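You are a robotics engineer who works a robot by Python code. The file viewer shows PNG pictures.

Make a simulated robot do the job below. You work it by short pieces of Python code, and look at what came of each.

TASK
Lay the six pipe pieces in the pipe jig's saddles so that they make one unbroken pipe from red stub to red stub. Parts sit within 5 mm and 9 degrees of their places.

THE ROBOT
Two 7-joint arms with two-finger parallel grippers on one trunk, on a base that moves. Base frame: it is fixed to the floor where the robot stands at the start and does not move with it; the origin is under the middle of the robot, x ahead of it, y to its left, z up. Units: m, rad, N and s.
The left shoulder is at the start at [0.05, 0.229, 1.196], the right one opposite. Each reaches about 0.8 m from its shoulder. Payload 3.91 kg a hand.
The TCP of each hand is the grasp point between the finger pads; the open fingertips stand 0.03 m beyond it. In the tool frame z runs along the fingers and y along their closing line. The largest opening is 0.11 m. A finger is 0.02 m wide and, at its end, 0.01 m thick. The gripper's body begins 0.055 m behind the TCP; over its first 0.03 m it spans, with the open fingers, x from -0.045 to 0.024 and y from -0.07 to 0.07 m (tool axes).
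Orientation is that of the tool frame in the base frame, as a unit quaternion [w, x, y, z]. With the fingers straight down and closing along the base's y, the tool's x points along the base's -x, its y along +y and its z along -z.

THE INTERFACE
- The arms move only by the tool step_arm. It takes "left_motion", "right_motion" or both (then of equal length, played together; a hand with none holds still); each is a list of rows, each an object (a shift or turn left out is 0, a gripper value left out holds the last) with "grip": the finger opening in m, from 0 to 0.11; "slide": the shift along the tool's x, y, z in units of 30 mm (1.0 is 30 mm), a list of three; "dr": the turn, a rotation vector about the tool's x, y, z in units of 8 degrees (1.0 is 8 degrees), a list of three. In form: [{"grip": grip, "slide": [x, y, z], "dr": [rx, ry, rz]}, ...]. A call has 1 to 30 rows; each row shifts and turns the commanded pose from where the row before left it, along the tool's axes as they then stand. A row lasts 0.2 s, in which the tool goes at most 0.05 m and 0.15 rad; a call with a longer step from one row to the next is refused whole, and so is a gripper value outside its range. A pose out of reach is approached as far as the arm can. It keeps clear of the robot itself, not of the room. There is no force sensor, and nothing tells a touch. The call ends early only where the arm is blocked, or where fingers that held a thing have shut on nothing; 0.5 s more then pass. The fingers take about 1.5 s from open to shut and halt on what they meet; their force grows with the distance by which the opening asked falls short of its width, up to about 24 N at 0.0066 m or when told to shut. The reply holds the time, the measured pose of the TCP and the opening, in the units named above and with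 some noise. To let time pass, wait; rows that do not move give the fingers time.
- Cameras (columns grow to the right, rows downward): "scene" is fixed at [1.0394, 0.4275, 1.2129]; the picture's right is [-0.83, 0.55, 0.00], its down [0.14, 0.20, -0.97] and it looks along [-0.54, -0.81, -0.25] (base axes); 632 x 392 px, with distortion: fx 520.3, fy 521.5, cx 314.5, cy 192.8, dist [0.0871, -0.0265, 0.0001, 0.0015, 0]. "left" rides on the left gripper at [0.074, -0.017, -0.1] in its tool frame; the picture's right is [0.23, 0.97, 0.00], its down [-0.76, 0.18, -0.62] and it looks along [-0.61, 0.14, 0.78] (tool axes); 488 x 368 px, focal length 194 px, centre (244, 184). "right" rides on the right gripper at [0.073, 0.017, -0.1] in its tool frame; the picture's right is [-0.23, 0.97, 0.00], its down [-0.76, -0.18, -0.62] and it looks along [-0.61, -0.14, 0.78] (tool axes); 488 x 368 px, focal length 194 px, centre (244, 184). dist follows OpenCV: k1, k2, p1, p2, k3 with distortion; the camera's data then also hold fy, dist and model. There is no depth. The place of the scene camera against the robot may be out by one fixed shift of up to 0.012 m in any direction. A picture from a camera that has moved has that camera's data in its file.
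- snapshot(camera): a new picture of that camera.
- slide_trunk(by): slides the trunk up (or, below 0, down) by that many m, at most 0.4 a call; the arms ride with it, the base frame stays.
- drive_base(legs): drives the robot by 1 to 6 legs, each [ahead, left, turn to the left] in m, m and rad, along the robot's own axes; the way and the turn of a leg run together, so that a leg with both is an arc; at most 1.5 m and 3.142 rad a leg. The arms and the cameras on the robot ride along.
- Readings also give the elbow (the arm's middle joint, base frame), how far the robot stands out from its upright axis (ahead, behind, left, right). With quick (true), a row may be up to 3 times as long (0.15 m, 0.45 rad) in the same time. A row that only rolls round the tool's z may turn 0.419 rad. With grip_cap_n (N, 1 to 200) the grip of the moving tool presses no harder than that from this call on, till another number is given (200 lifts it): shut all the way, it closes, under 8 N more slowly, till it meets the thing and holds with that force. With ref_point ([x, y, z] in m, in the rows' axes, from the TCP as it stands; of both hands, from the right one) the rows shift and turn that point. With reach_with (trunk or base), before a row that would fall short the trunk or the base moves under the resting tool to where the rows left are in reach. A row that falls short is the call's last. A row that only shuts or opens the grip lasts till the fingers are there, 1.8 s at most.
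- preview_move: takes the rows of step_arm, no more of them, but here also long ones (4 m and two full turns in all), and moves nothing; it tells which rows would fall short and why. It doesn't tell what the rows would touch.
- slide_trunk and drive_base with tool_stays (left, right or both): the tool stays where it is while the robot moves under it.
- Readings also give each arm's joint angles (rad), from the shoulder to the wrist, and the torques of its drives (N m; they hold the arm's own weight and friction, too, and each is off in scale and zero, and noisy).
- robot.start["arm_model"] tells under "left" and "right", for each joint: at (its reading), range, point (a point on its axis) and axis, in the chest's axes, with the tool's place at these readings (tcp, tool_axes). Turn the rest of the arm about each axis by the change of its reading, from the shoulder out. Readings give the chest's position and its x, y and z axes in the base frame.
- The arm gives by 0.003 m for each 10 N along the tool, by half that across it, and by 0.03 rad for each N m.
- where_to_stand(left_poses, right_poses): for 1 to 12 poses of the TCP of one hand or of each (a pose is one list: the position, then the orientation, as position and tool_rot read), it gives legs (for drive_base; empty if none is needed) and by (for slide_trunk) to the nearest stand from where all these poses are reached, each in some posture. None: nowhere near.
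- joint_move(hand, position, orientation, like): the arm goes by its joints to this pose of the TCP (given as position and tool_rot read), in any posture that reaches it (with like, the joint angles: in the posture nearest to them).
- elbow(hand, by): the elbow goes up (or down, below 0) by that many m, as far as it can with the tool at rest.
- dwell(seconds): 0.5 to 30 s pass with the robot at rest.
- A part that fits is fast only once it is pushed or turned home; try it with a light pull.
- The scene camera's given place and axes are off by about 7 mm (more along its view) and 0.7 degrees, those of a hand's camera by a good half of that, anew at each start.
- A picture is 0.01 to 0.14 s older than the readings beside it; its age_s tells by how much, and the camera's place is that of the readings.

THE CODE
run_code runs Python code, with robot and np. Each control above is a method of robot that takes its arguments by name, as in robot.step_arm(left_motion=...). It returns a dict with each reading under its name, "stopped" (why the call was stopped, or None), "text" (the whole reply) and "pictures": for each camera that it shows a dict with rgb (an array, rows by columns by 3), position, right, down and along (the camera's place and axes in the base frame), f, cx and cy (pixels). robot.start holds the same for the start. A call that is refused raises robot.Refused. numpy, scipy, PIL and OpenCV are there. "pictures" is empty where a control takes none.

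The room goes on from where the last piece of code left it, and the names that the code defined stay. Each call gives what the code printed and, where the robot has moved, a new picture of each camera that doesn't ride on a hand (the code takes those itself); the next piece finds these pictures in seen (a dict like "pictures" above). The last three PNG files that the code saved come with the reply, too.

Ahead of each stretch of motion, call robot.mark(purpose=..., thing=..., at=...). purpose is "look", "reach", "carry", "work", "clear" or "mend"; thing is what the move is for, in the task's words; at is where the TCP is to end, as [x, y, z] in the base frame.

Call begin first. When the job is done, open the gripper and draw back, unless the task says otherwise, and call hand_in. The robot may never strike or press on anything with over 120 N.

Request:
begin()

```text
The code runs in /workdir/runs/start0.
t: 0.0
left_position: [0.3532, 0.0093, 1.18]
left_tool_rot: [0.0, -0.001, 1.0, 0.0]
left_opening: 0.1099
left_joint angles: [1.948, 0.305, -1.414, 1.794, -1.154, 1.742, -1.587]
left_joint torques: [12.52, 0.44, 5.25, -2.13, -0.02, 0.1, 0.03]
left_elbow: [0.3275, 0.3013, 1.3095]
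right_position: [0.344, -0.3353, 1.2031]
right_tool_rot: [0.0, 0.001, 1.0, 0.0]
right_opening: 0.11
right_joint angles: [-0.066, 2.171, 0.398, 1.976, -0.902, 1.587, -2.587]
right_joint torques: [5.68, 9.09, 5.21, -2.22, 0.0, 0.05, -0.06]
right_elbow: [0.0804, -0.4797, 1.3777]
trunk travel left (down, up): [-0.416, 0.087]
robot x, y, heading: [0.002, 0.0003, 0.001]
stands out: [0.404, 0.295, 0.358, 0.555]
chest position: [-0.0004, -0.0011, 1.1959]
chest axes: [[1.0, 0.0, 0.0], [0.0, 1.0, 0.0], [0.0, 0.0, 1.0]]
at 0 s; pictures: scene
```

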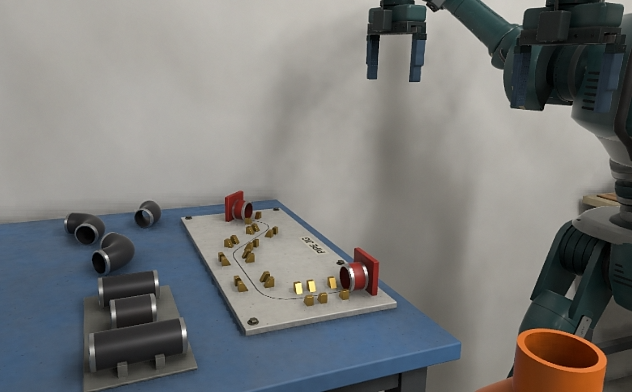

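```python
from PIL import Image
import cv2
print(robot.start.keys())
print(robot.start['arm_model'])
P={}
for c in ['scene','left','right']:
    r=robot.snapshot(camera=c)
    p=r['pictures'][c]; P[c]=p
    print(c,{k:v for k,v in p.items() if k!='rgb'})
    Image.fromarray(p['rgb']).resize((p['rgb'].shape[1]*2,p['rgb'].shape[0]*2),Image.LANCZOS).save(c+'.png')
```

```text
dict_keys(['stopped', 'text', 't', 'left_position', 'left_tool_rot', 'left_opening', 'left_joint angles', 'left_joint torques', 'left_elbow', 'right_position', 'right_tool_rot', 'right_opening', 'right_joint angles', 'right_joint torques', 'right_elbow', 'trunk travel left (down, up)', 'robot x, y, heading', 'stands out', 'chest position', 'chest axes', 'pictures', 'arm_model'])
{'left': {'at': [1.94761, 0.30491, -1.41354, 1.7942, -1.15419, 1.74201, -1.58633], 'range': [[-1.15192, 2.96706], [-0.40143, 2.56563], [-2.56563, 2.56563], [0.03491, 2.51327], [-2.86234, 2.86234], [-2.00713, 2.00713], [-3.00197, 3.00197]], 'point': [[0.05, 0.1646, 0.0], [0.05, 0.229, 0.0], [0.1325, 0.2569, 0.0327], [0.3293, 0.3032, 0.1139], [0.3491, 0.2103, 0.1383], [0.3524, 0.0093, 0.1731], [0.3524, 0.0093, 0.1181]], 'axis': [[0.0, -1.0, 0.0], [-0.368, 0.0, 0.9298], [-0.8869, -0.3001, -0.3511], [0.4072, -0.1495, -0.901], [-0.0161, 0.9852, -0.1707], [0.9999, 0.0164, 0.0001], [-0.0001, 0.0003, 1.0]], 'slides': [False, False, False, False, False, False, False], 'tcp': [0.3524, 0.0093, -0.0169], 'tool_axes': [[-1.0, -0.0008, -0.0001], [-0.0008, 1.0, -0.0003], [0.0001, -0.0003, -1.0]]}, 'right': {'at': [-0.06615, 2.17032, 0.39828, 1.97536, -0.90268, 1.58685, -2.58728], 'range': [[-1.15192, 2.96706], [-0.40143, 2.56563], [-2.56563, 2.56563], [0.03491, 2.51327], [-2.86234, 2.86234], [-2.00713, 2.00713], [-3.00197, 3.00197]], 'point':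 [[0.05, -0.1646, 0.0], [0.05, -0.229, 0.0], [0.0535, -0.3058, 0.0524], [0.0804, -0.4805, 0.1797], [0.1701, -0.4435, 0.1937], [0.3435, -0.3361, 0.1969], [0.3435, -0.3361, 0.1419]], 'axis': [[0.0, -1.0, 0.0], [-0.9978, 0.0, 0.0661], [0.0373, -0.8256, 0.5631], [-0.3368, 0.5201, 0.7849], [0.8502, 0.5262, 0.0161], [-0.5263, 0.8503, -0.0001], [0.0001, 0.0, -1.0]], 'slides': [False, False, False, False, False, False, False], 'tcp': [0.3435, -0.3361, 0.0069], 'tool_axes': [[-1.0, 0.0001, -0.0001], [0.0001, 1.0, 0.0], [0.0001, 0.0, -1.0]]}}
scene {'position': array([1.0394, 0.4275, 1.2129]), 'right': array([-0.8327,  0.5537,  0.    ]), 'down': array([ 0.1362,  0.2048, -0.9693]), 'along': array([-0.5367, -0.8072, -0.246 ]), 'f': 520.3, 'cx': 314.5, 'cy': 192.8, 'fy': 521.5, 'dist': array([ 0.0871, -0.0265,  0.0001,  0.0015,  0.    ]), 'model': 'radial', 'age_s': 0.125}
left {'position': array([ 0.2803, -0.0088,  1.2783]), 'right': array([-2.275e-01,  9.738e-01,  7.000e-04]), 'down': array([0.7619, 0.1775, 0.6228]), 'along': array([ 0.6064,  0.1422, -0.7823]), 'f': 194.4, 'cx': 244.0, 'cy': 184.0, 'age_s': 0.024}
right {'position': array([ 0.2698, -0.3202,  1.3038]), 'right': array([2.272e-01, 9.738e-01, 5.000e-04]), 'down': array([ 0.7611, -0.1779,  0.6238]), 'along': array([ 0.6076, -0.1413, -0.7816]), 'f': 194.4, 'cx': 244.0, 'cy': 184.0, 'age_s': 0.049}
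at 0 s; pictures: scene.png, left.png, right.png
```

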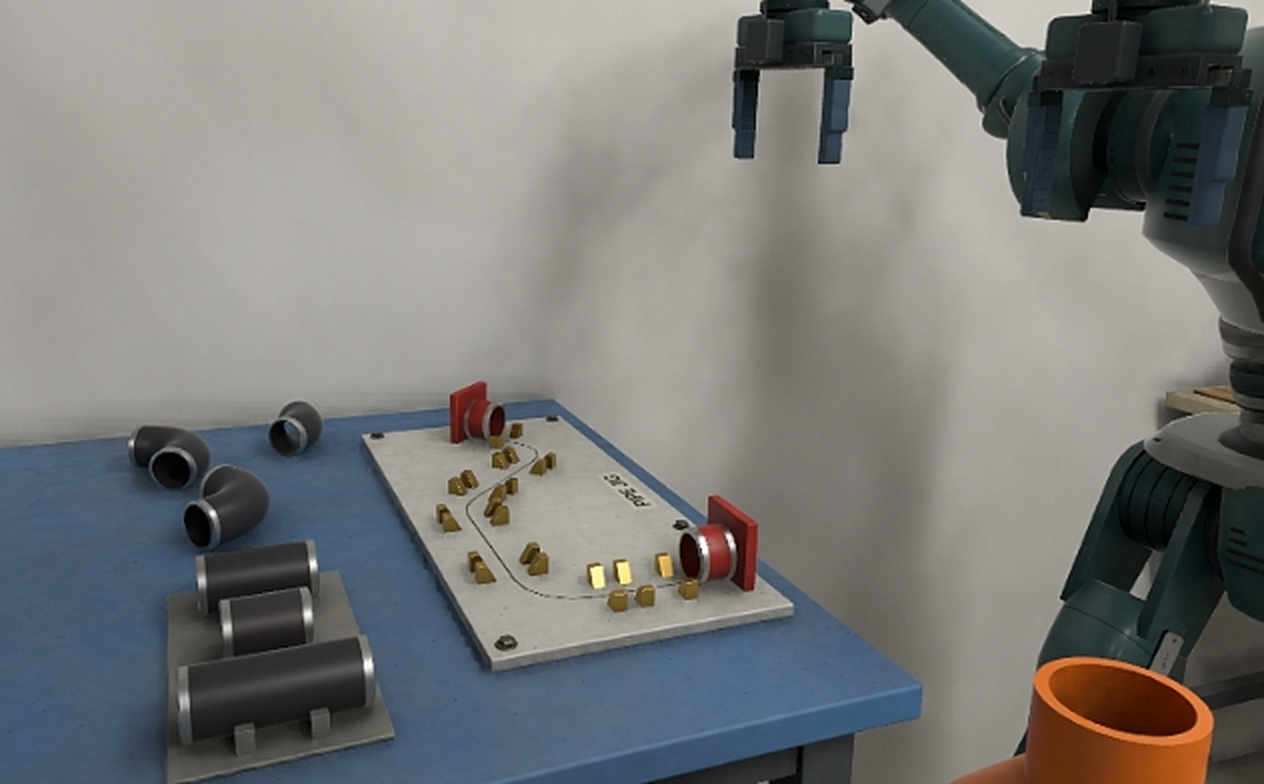

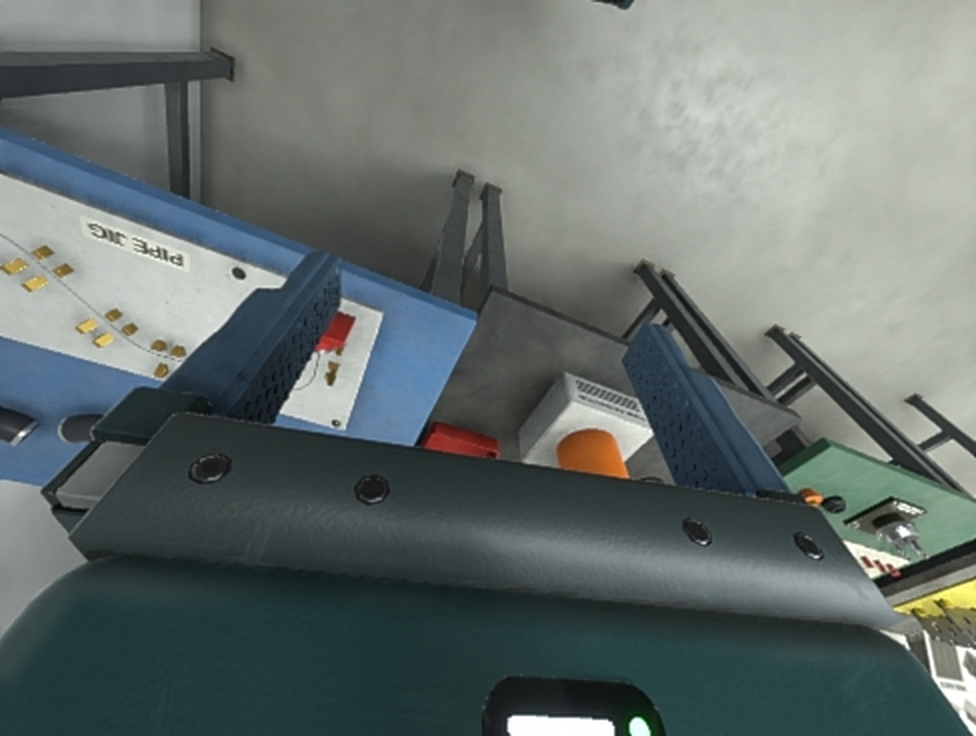

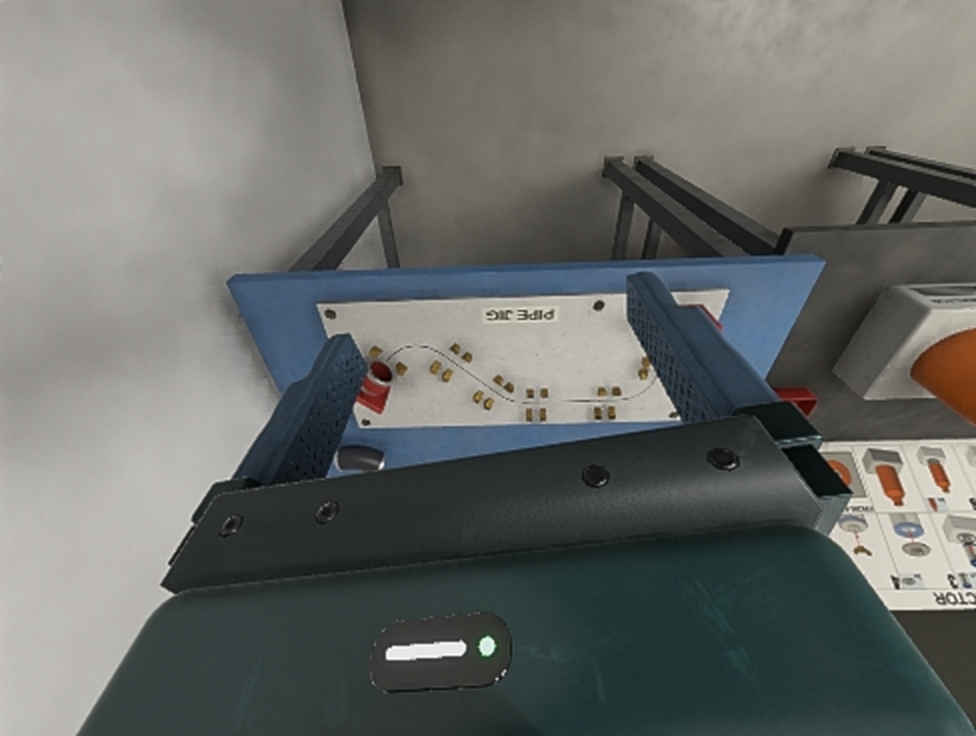

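```python
def zoom(p,box,s,name,grid=10):
    rgb=p['rgb'] if isinstance(p,dict) else p
    x0,y0,x1,y1=box
    im=cv2.resize(np.ascontiguousarray(rgb[y0:y1,x0:x1]),None,fx=s,fy=s,interpolation=cv2.INTER_CUBIC)
    im=np.clip(im,0,255).astype(np.uint8)
    if grid:
        for x in range((x0//grid+1)*grid,x1,grid):
            X=int((x-x0+0.5)*s)
            cv2.line(im,(X,0),(X,8),(255,255,0),1); cv2.putText(im,str(x),(X-12,20),0,0.4,(255,255,0),1)
        for y in range((y0//grid+1)*grid,y1,grid):
            Y=int((y-y0+0.5)*s)
            cv2.line(im,(0,Y),(8,Y),(255,255,0),1); cv2.putText(im,str(y),(10,Y+4),0,0.4,(255,255,0),1)
    Image.fromarray(im).save(name)
def avg(c,n=8):
    ps=[robot.snapshot(camera=c)['pictures'][c] for i in range(n)]
    p=dict(ps[0]); p['rgb']=np.mean([q['rgb'].astype(np.float32) for q in ps],0)
    for k in ['position','right','down','along']: p[k]=np.mean([q[k] for q in ps],0)
    return p
S0=avg('scene');R0=avg('right');L0=avg('left')
zoom(S0,(170,180,410,345),6,'a.png')
zoom(S0,(50,190,210,392),6,'b.png')
zoom(R0,(150,130,380,245),6,'c.png')
```

```text
at 0 s; pictures: a.png, b.png, c.png
```

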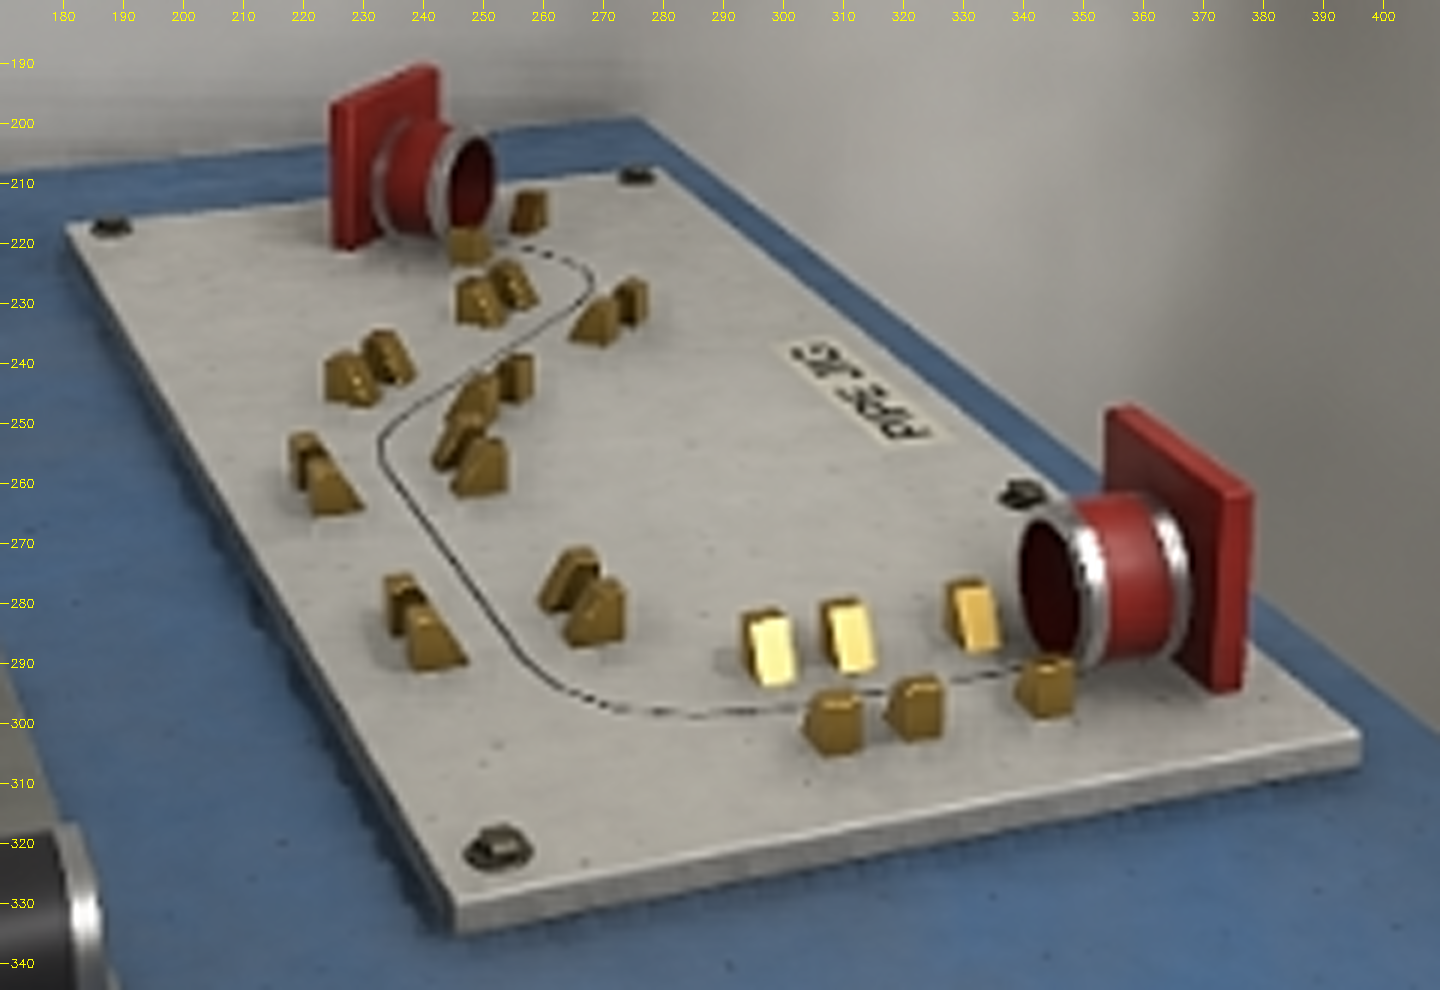

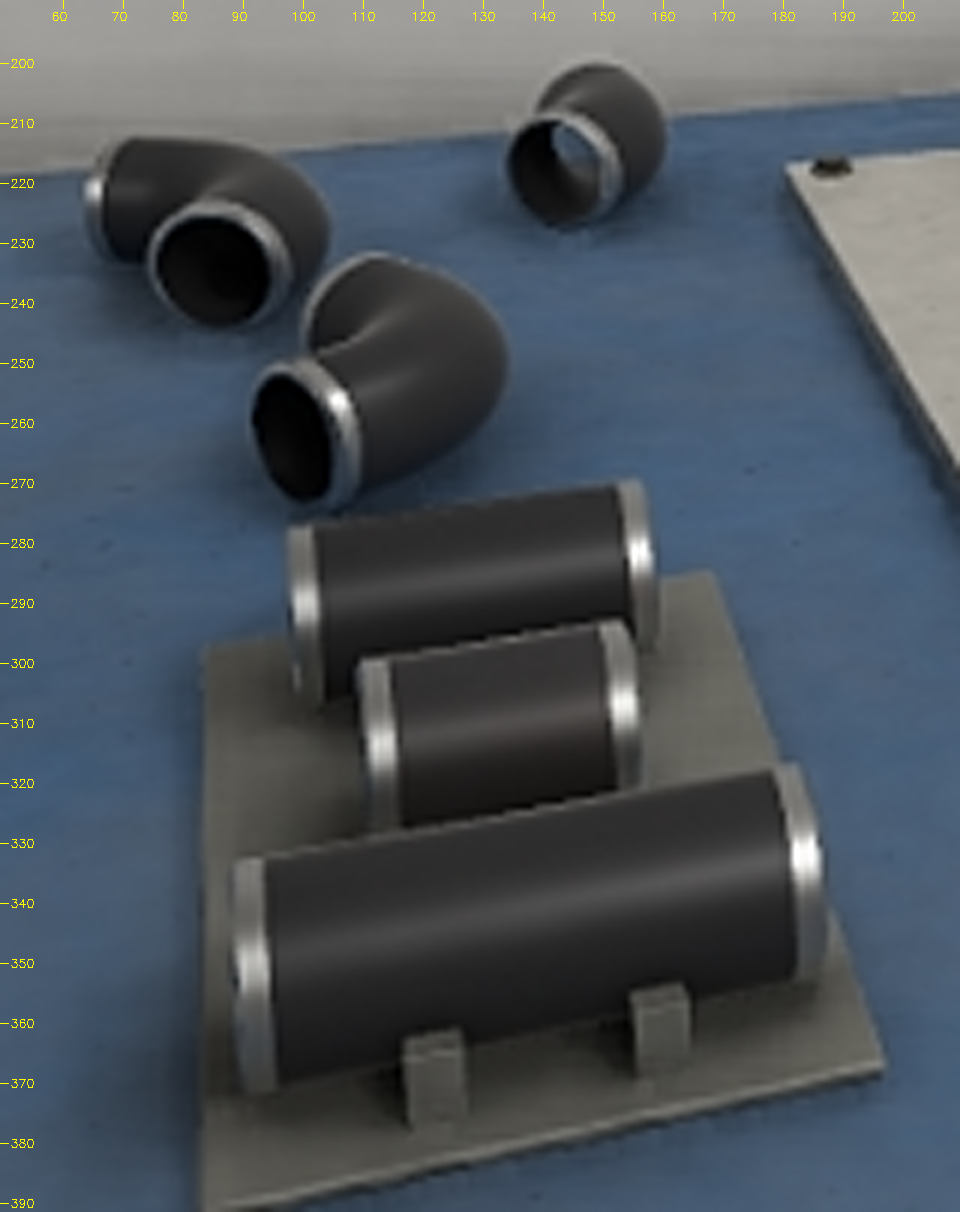

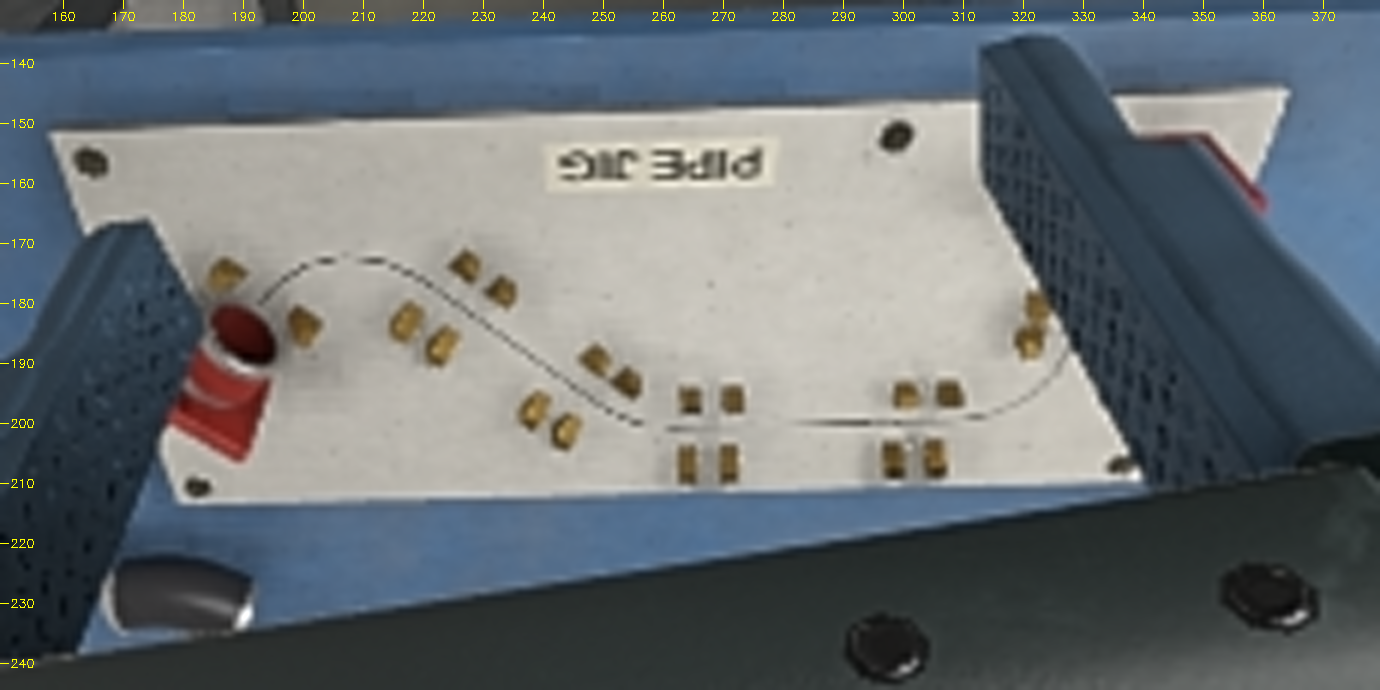

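```python
from scipy.spatial.transform import Rotation as Rot
from scipy.optimize import least_squares
def Rm(p):
    M=np.array([p['right'],p['down'],p['along']]); u,s,vt=np.linalg.svd(M); return u@vt
def proj(p,X):
    X=np.atleast_2d(X); c=(X-p['position'])@Rm(p).T
    x=c[:,0]/c[:,2]; y=c[:,1]/c[:,2]
    if 'dist' in p:
        k1,k2,p1,p2,k3=p['dist']; r2=x*x+y*y; d=1+k1*r2+k2*r2**2+k3*r2**3
        x,y=x*d+2*p1*x*y+p2*(r2+2*x*x), y*d+p1*(r2+2*y*y)+2*p2*x*y
    return np.stack([p['f']*x+p['cx'],p.get('fy',p['f'])*y+p['cy']],1)
def ray(p,uv):
    uv=np.atleast_2d(np.array(uv,float))
    x=(uv[:,0]-p['cx'])/p['f']; y=(uv[:,1]-p['cy'])/p.get('fy',p['f'])
    if 'dist' in p:
        K=np.array([[p['f'],0,p['cx']],[0,p['fy'],p['cy']],[0,0,1]])
        q=cv2.undistortPoints(uv.reshape(-1,1,2),K,np.array(p['dist'])).reshape(-1,2); x,y=q[:,0],q[:,1]
    d=np.stack([x,y,np.ones_like(x)],1)@Rm(p)
    return d/np.linalg.norm(d,axis=1,keepdims=True)
def onz(p,uv,z):
    d=ray(p,uv); t=(z-p['position'][2])/d[:,2]; return p['position']+d*t[:,None]
def tri(obs):
    A=np.zeros((3,3));b=np.zeros(3)
    for p,uv in obs:
        d=ray(p,uv)[0]; M=np.eye(3)-np.outer(d,d); A+=M; b+=M@p['position']
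    X=np.linalg.solve(A,b)
    return X,[np.round(proj(p,X)[0]-uv,1) for p,uv in obs]
np.set_printoptions(precision=4,suppress=True,linewidth=150)
def za(x,y): return (170+x/6-0.5,180+y/6-0.5)
def zc(x,y): return (150+x/6-0.5,130+y/6-0.5)
for n,a,c in [('boltRN',(636,178),(91,162)),('boltRF',(111,228),(197,487)),('boltLN',(1022,494),(896,136)),('boltLF',(499,848),(1121,465)),('cRN',(661,167),(49,132)),('cRF',(66,226),(182,504)),('cLN',(1360,733),(1289,88))]:
    print(n,tri([(S0,za(*a)),(R0,zc(*c))]))
zoom(L0,(0,70,240,245),6,'c.png')
```

```text
boltRN (array([ 0.4739, -0.5763,  0.8789]), [array([2.1, 1.6]), array([-0.9,  2.2])])
boltRF (array([ 0.6671, -0.6152,  0.8804]), [array([2.2, 2.3]), array([-0.8,  2.1])])
boltLN (array([ 0.5369, -0.2439,  0.8773]), [array([1.9, 0.7]), array([-0.8,  1.2])])
boltLF (array([ 0.7576, -0.1404,  0.8778]), [array([1.5, 0.9]), array([-0.4,  0.7])])
cRN (array([ 0.457 , -0.5867,  0.8783]), [array([2. , 1.5]), array([-0.9,  2.2])])
cRF (array([ 0.6786, -0.6293,  0.8794]), [array([2.2, 2.4]), array([-0.8,  2.1])])
cLN (array([ 0.5525, -0.086 ,  0.873 ]), [array([1.9, 0.3]), array([-0.9,  0.9])])
at 0 s; pictures: c.png
```

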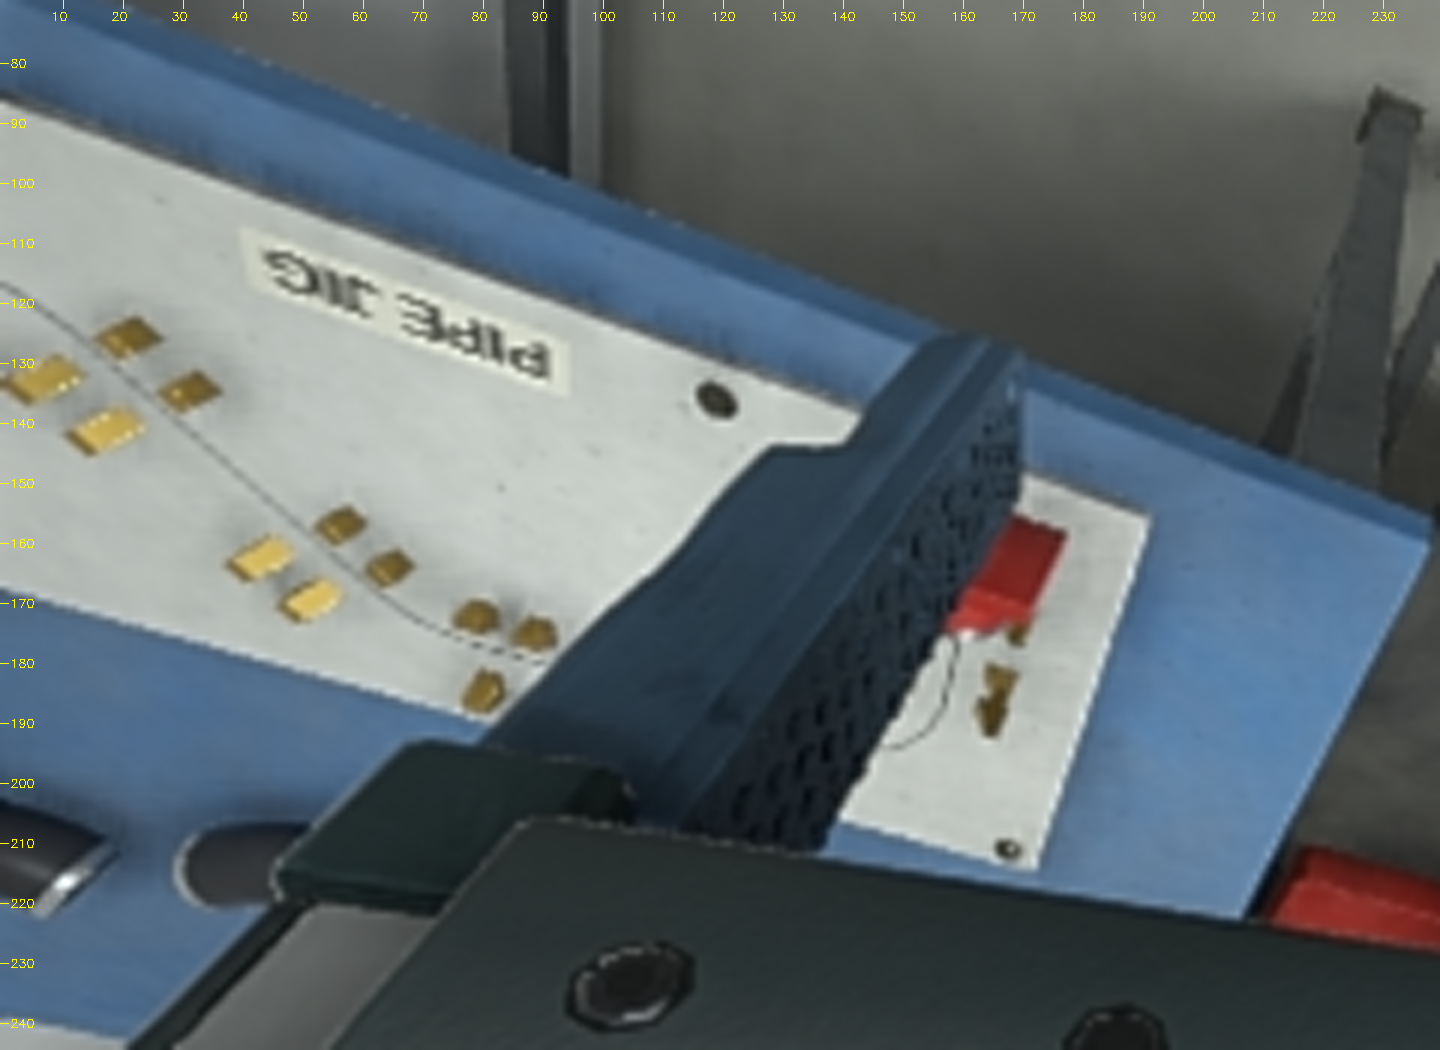

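```python
def ortho(p,z,xr,yr,res=0.0007,name=None,grid=0.05):
    # image: up=+x, left=+y
    xs=np.arange(xr[1],xr[0],-res); ys=np.arange(yr[1],yr[0],-res)
    X,Y=np.meshgrid(xs,ys,indexing='ij')
    W=np.stack([X.ravel(),Y.ravel(),np.full(X.size,z)],1)
    uv=proj(p,W).astype(np.float32)
    bad=((W-p['position'])@p['along'])<0.01
    uv[bad]=-10
    im=cv2.remap(p['rgb'].astype(np.float32),uv[:,0].reshape(X.shape),uv[:,1].reshape(X.shape),cv2.INTER_CUBIC)
    im=np.clip(im,0,255).astype(np.uint8)
    if grid:
        for x in np.arange(np.ceil(xr[0]/grid)*grid,xr[1],grid):
            r=int(round((xr[1]-x)/res)); cv2.putText(im,'%.2f'%x,(0,r+4),0,0.4,(255,255,0),1)
            for y in np.arange(np.ceil(yr[0]/grid)*grid,yr[1],grid):
                c=int(round((yr[1]-y)/res)); cv2.drawMarker(im,(c,r),(255,0,255),cv2.MARKER_CROSS,6)
        for y in np.arange(np.ceil(yr[0]/grid)*grid,yr[1],grid):
            c=int(round((yr[1]-y)/res)); cv2.putText(im,'%.2f'%y,(c-18,12),0,0.4,(255,255,0),1)
    if name: Image.fromarray(im).save(name)
    return im
ortho(S0,0.875,(0.4,1.05),(-0.72,0.05),name='a.png')
ortho(R0,0.875,(0.4,1.05),(-0.72,0.05),name='b.png')
ortho(L0,0.875,(0.4,1.05),(-0.72,0.05),name='c.png');
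```

```text
at 0 s; pictures: a.png, b.png, c.png
```

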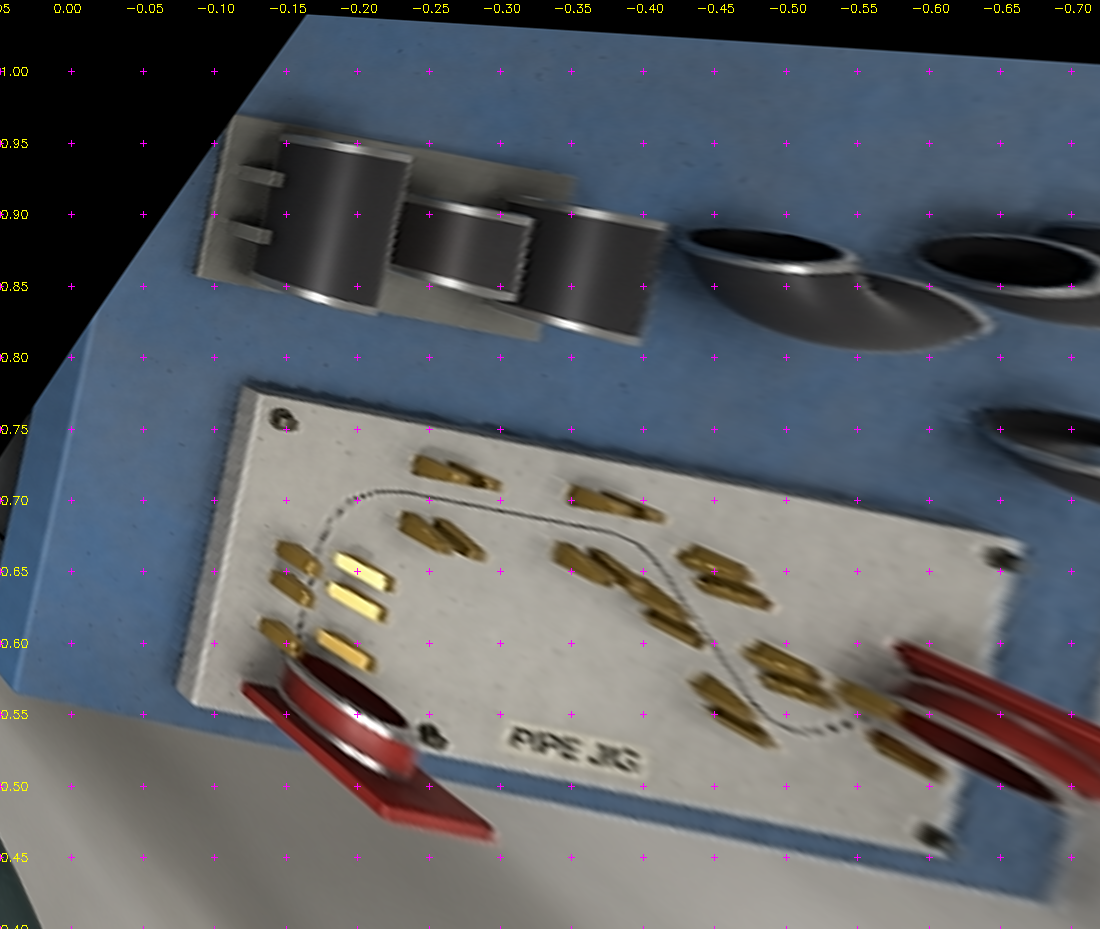

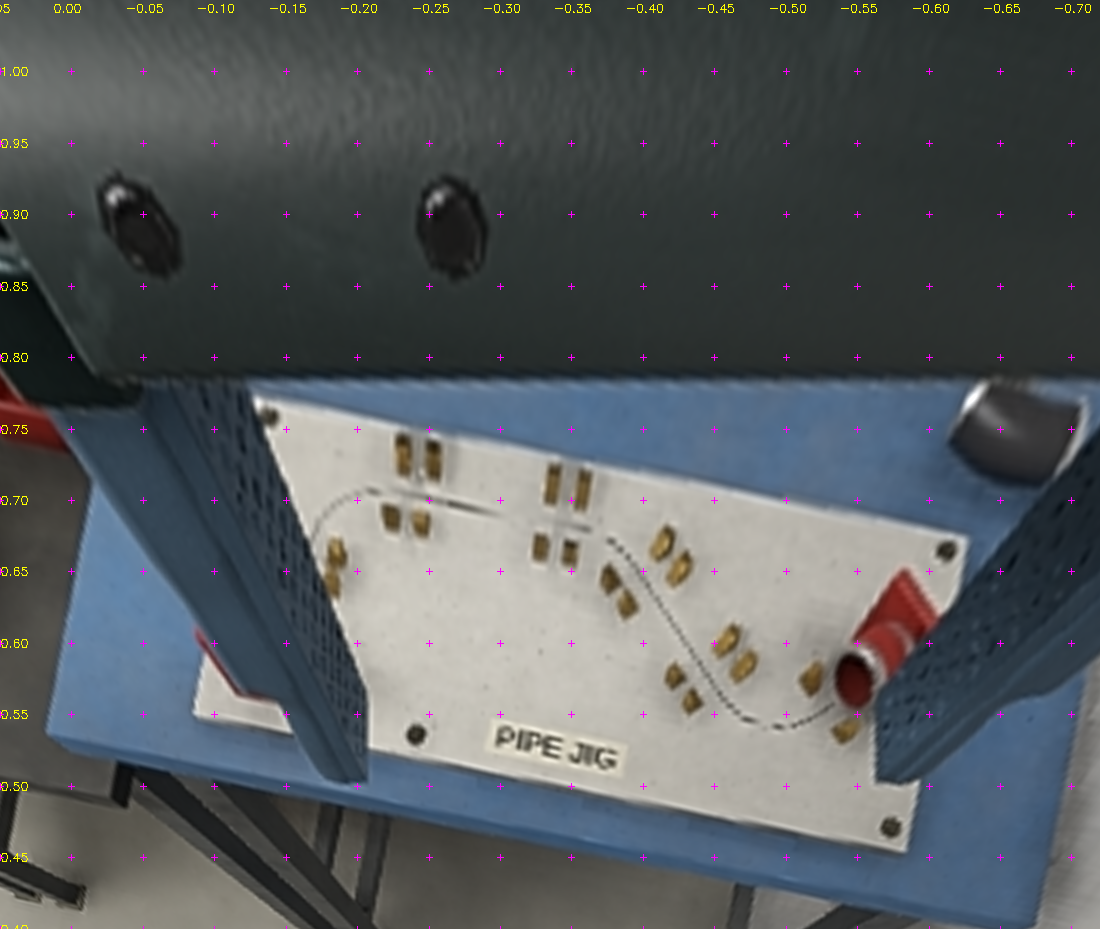

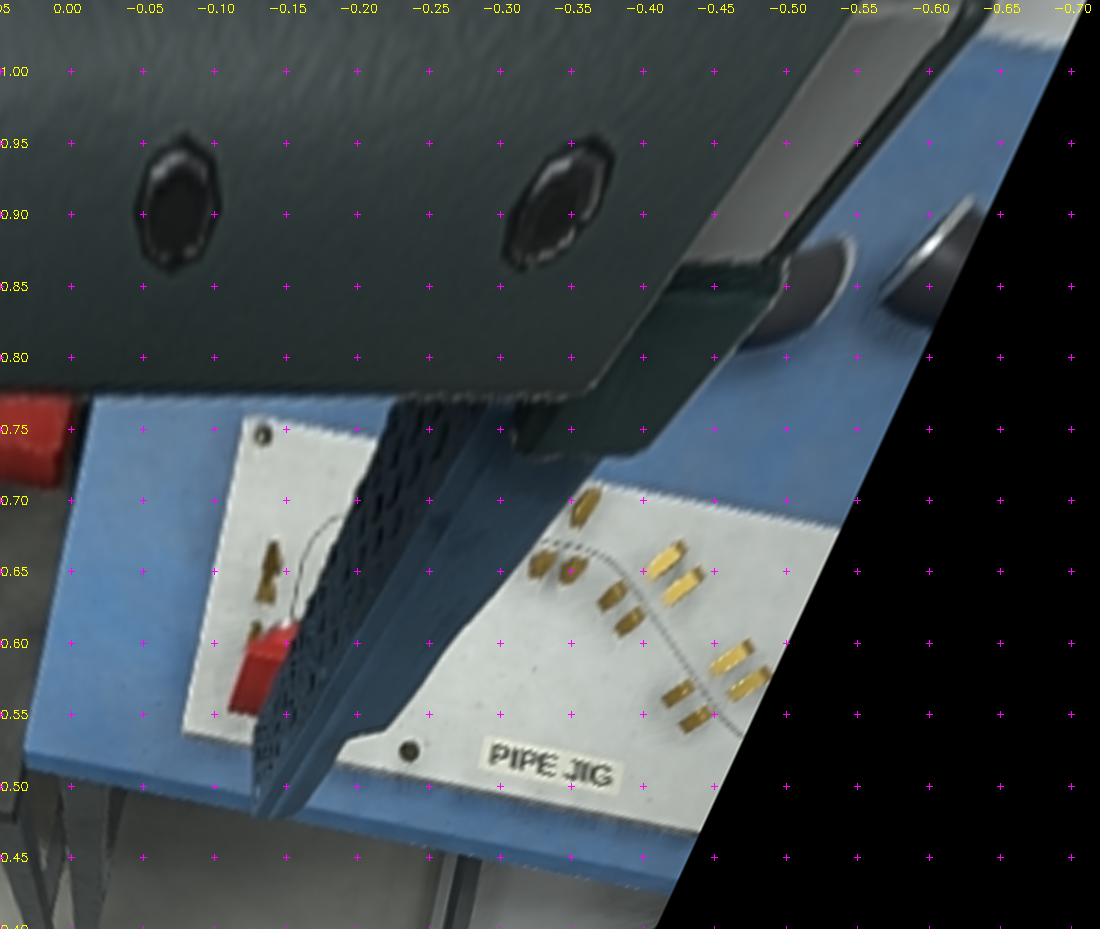

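```python
print('wall floor line',onz(R0,[(171.5,0),(180,42),(188,83)],0))
print('wall floor line L',onz(L0,[(100,0),(100,20),(101,90)],0))
print('legs R',onz(R0,[(195,86),(306,80),(322,80),(422,77)],0))
print('legs L',onz(L0,[(112,32),(232,88),(246,94),(322,133)],0))
print('base bit',onz(L0,[(305,2),(315,4)],0.0),onz(L0,[(305,2),(315,4)],0.1),onz(L0,[(305,2),(315,4)],0.2))
print('table corners',onz(R0,[(114,141),(413,131)],0.866))
zoom(S0,(340,0,632,392),3,'a.png',20)
zoom(L0,(200,0,400,160),6,'b.png',20)
def quat_yaw(yaw_deg):
    R=Rot.from_euler('z',yaw_deg,degrees=True)*Rot.from_quat([0,1,0,0])
    q=R.as_quat(); return [q[3],q[0],q[1],q[2]]
poses=[[0.905,-0.14,0.915]+quat_yaw(-10.7),[0.88,-0.29,0.915]+quat_yaw(-10.7),[0.62,-0.16,0.925]+quat_yaw(-10.7),[0.69,-0.29,0.925]+quat_yaw(79),[0.85,-0.43,0.91]+quat_yaw(80),[0.86,-0.58,0.91]+quat_yaw(110),[0.74,-0.63,0.91]+quat_yaw(80),[0.54,-0.49,0.925]+quat_yaw(79)]
print(robot.where_to_stand(right_poses=poses)['text'])
print(robot.where_to_stand(left_poses=poses)['text'])
```

```text
wall floor line [[ 0.0821 -0.6396  0.    ]
 [ 0.2454 -0.67    0.    ]
 [ 0.4428 -0.7086  0.    ]]
wall floor line L [[ 0.3303 -0.7047  0.    ]
 [ 0.4094 -0.721   0.    ]
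 [ 0.7582 -0.787   0.    ]]
legs R [[ 0.468  -0.6736  0.    ]
 [ 0.5888 -0.011   0.    ]
 [ 0.6107  0.0827  0.    ]
 [ 0.7298  0.6634  0.    ]]
legs L [[ 0.4465 -0.671   0.    ]
 [ 0.5667 -0.0153  0.    ]
 [ 0.5803  0.0748  0.    ]
 [ 0.7065  0.6488  0.    ]]
base bit [[0.1134 0.2548 0.    ]
 [0.1089 0.3049 0.    ]] [[0.1264 0.2342 0.1   ]
 [0.1223 0.2804 0.1   ]] [[0.1395 0.2136 0.2   ]
 [0.1357 0.2558 0.2   ]]
table corners [[ 0.4065 -0.6787  0.866 ]
 [ 0.5448  0.0267  0.866 ]]
legs: [[0.225, -0.225, 0.0], [0.0, 0.0, 1.047]]
by: 0.0
legs: [[0.225, -0.225, 0.0], [0.0, 0.0, -1.571]]
by: -0.2
at 0 s; pictures: scene, a.png, b.png
```

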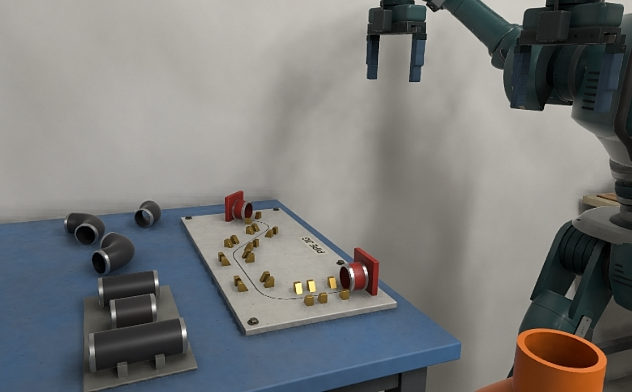

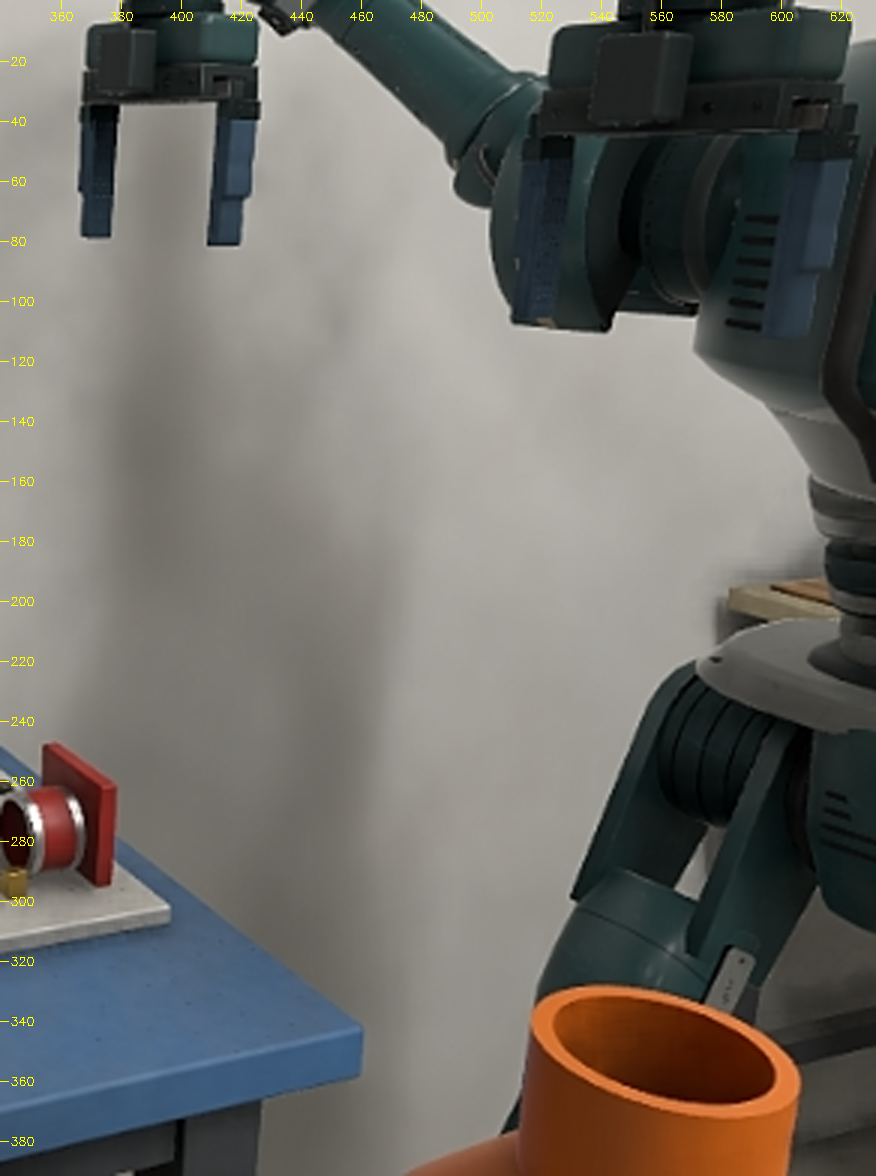

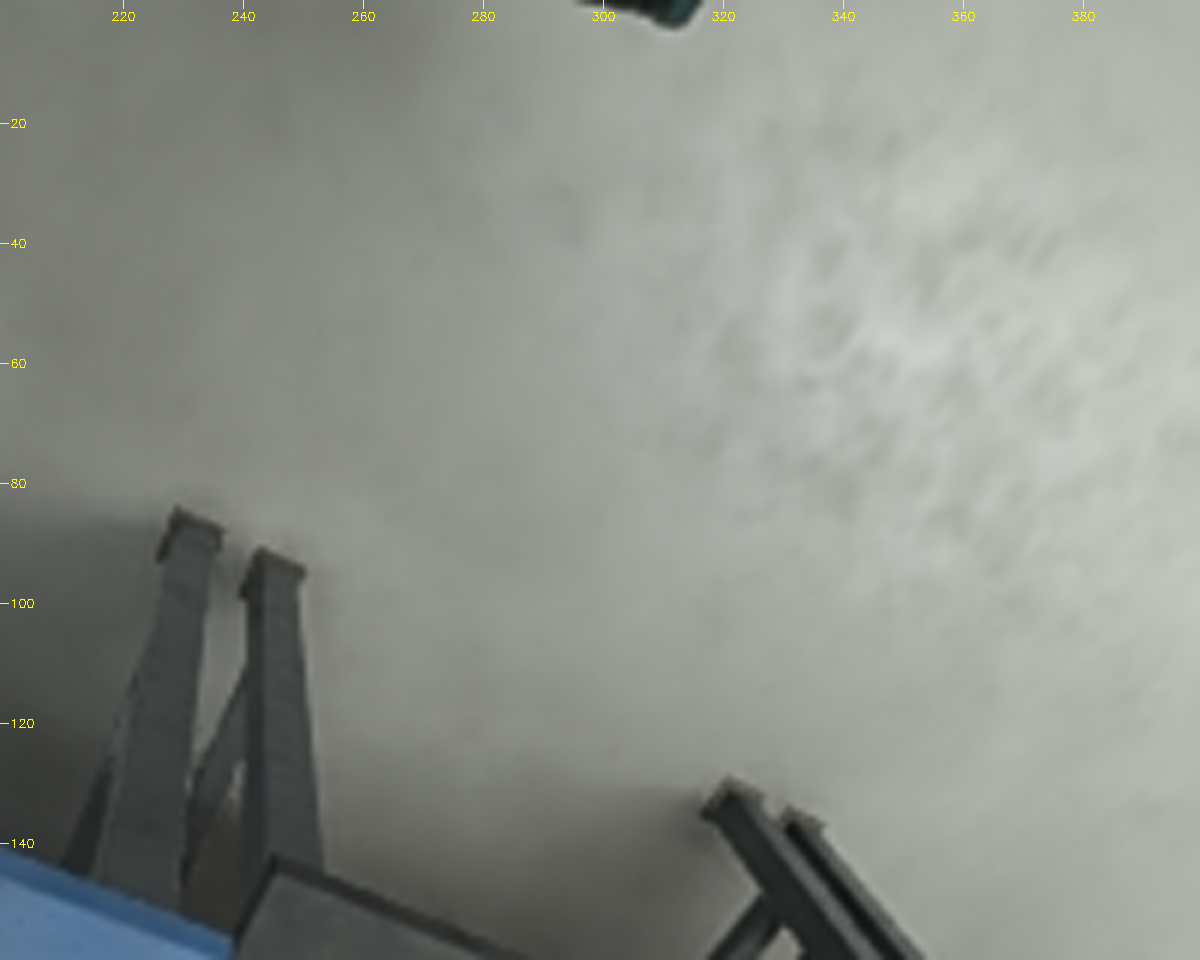

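```python
zoom(S0,(355,20,440,95),12,'a.png',10)
zoom(S0,(500,40,632,125),9,'b.png',10)
zoom(R0,(90,120,430,290),4,'c.png',20)
for uv in [(518,330),(530,298),(552,240),(575,218),(507,375)]:
    d=ray(S0,uv)[0]
    print(uv,[S0['position']+d*(y-S0['position'][1])/d[1] for y in (-0.1,0)])
rs=[robot.snapshot(camera='right') for i in range(10)]
print(rs[0]['text'])
print(np.std([r['pictures']['right']['position'] for r in rs],0),np.std([r['pictures']['right']['along'] for r in rs],0))
print(rs[0].keys())
```

```text
(518, 330) [array([ 0.2401, -0.1   ,  0.7297]), array([0.3916, 0.    , 0.8213])]
(530, 298) [array([ 0.213 , -0.1   ,  0.7861]), array([0.3697, 0.    , 0.867 ])]
(552, 240) [array([ 0.1641, -0.1   ,  0.889 ]), array([0.33  , 0.    , 0.9504])]
(575, 218) [array([ 0.0987, -0.1   ,  0.9203]), array([0.277 , 0.    , 0.9758])]
(507, 375) [array([ 0.2614, -0.1   ,  0.6452]), array([0.4089, 0.    , 0.7528])]
taken
[0. 0. 0.] [0. 0. 0.]
dict_keys(['stopped', 'text', 'taken', 'pictures'])
at 0 s; pictures: a.png, b.png, c.png
```

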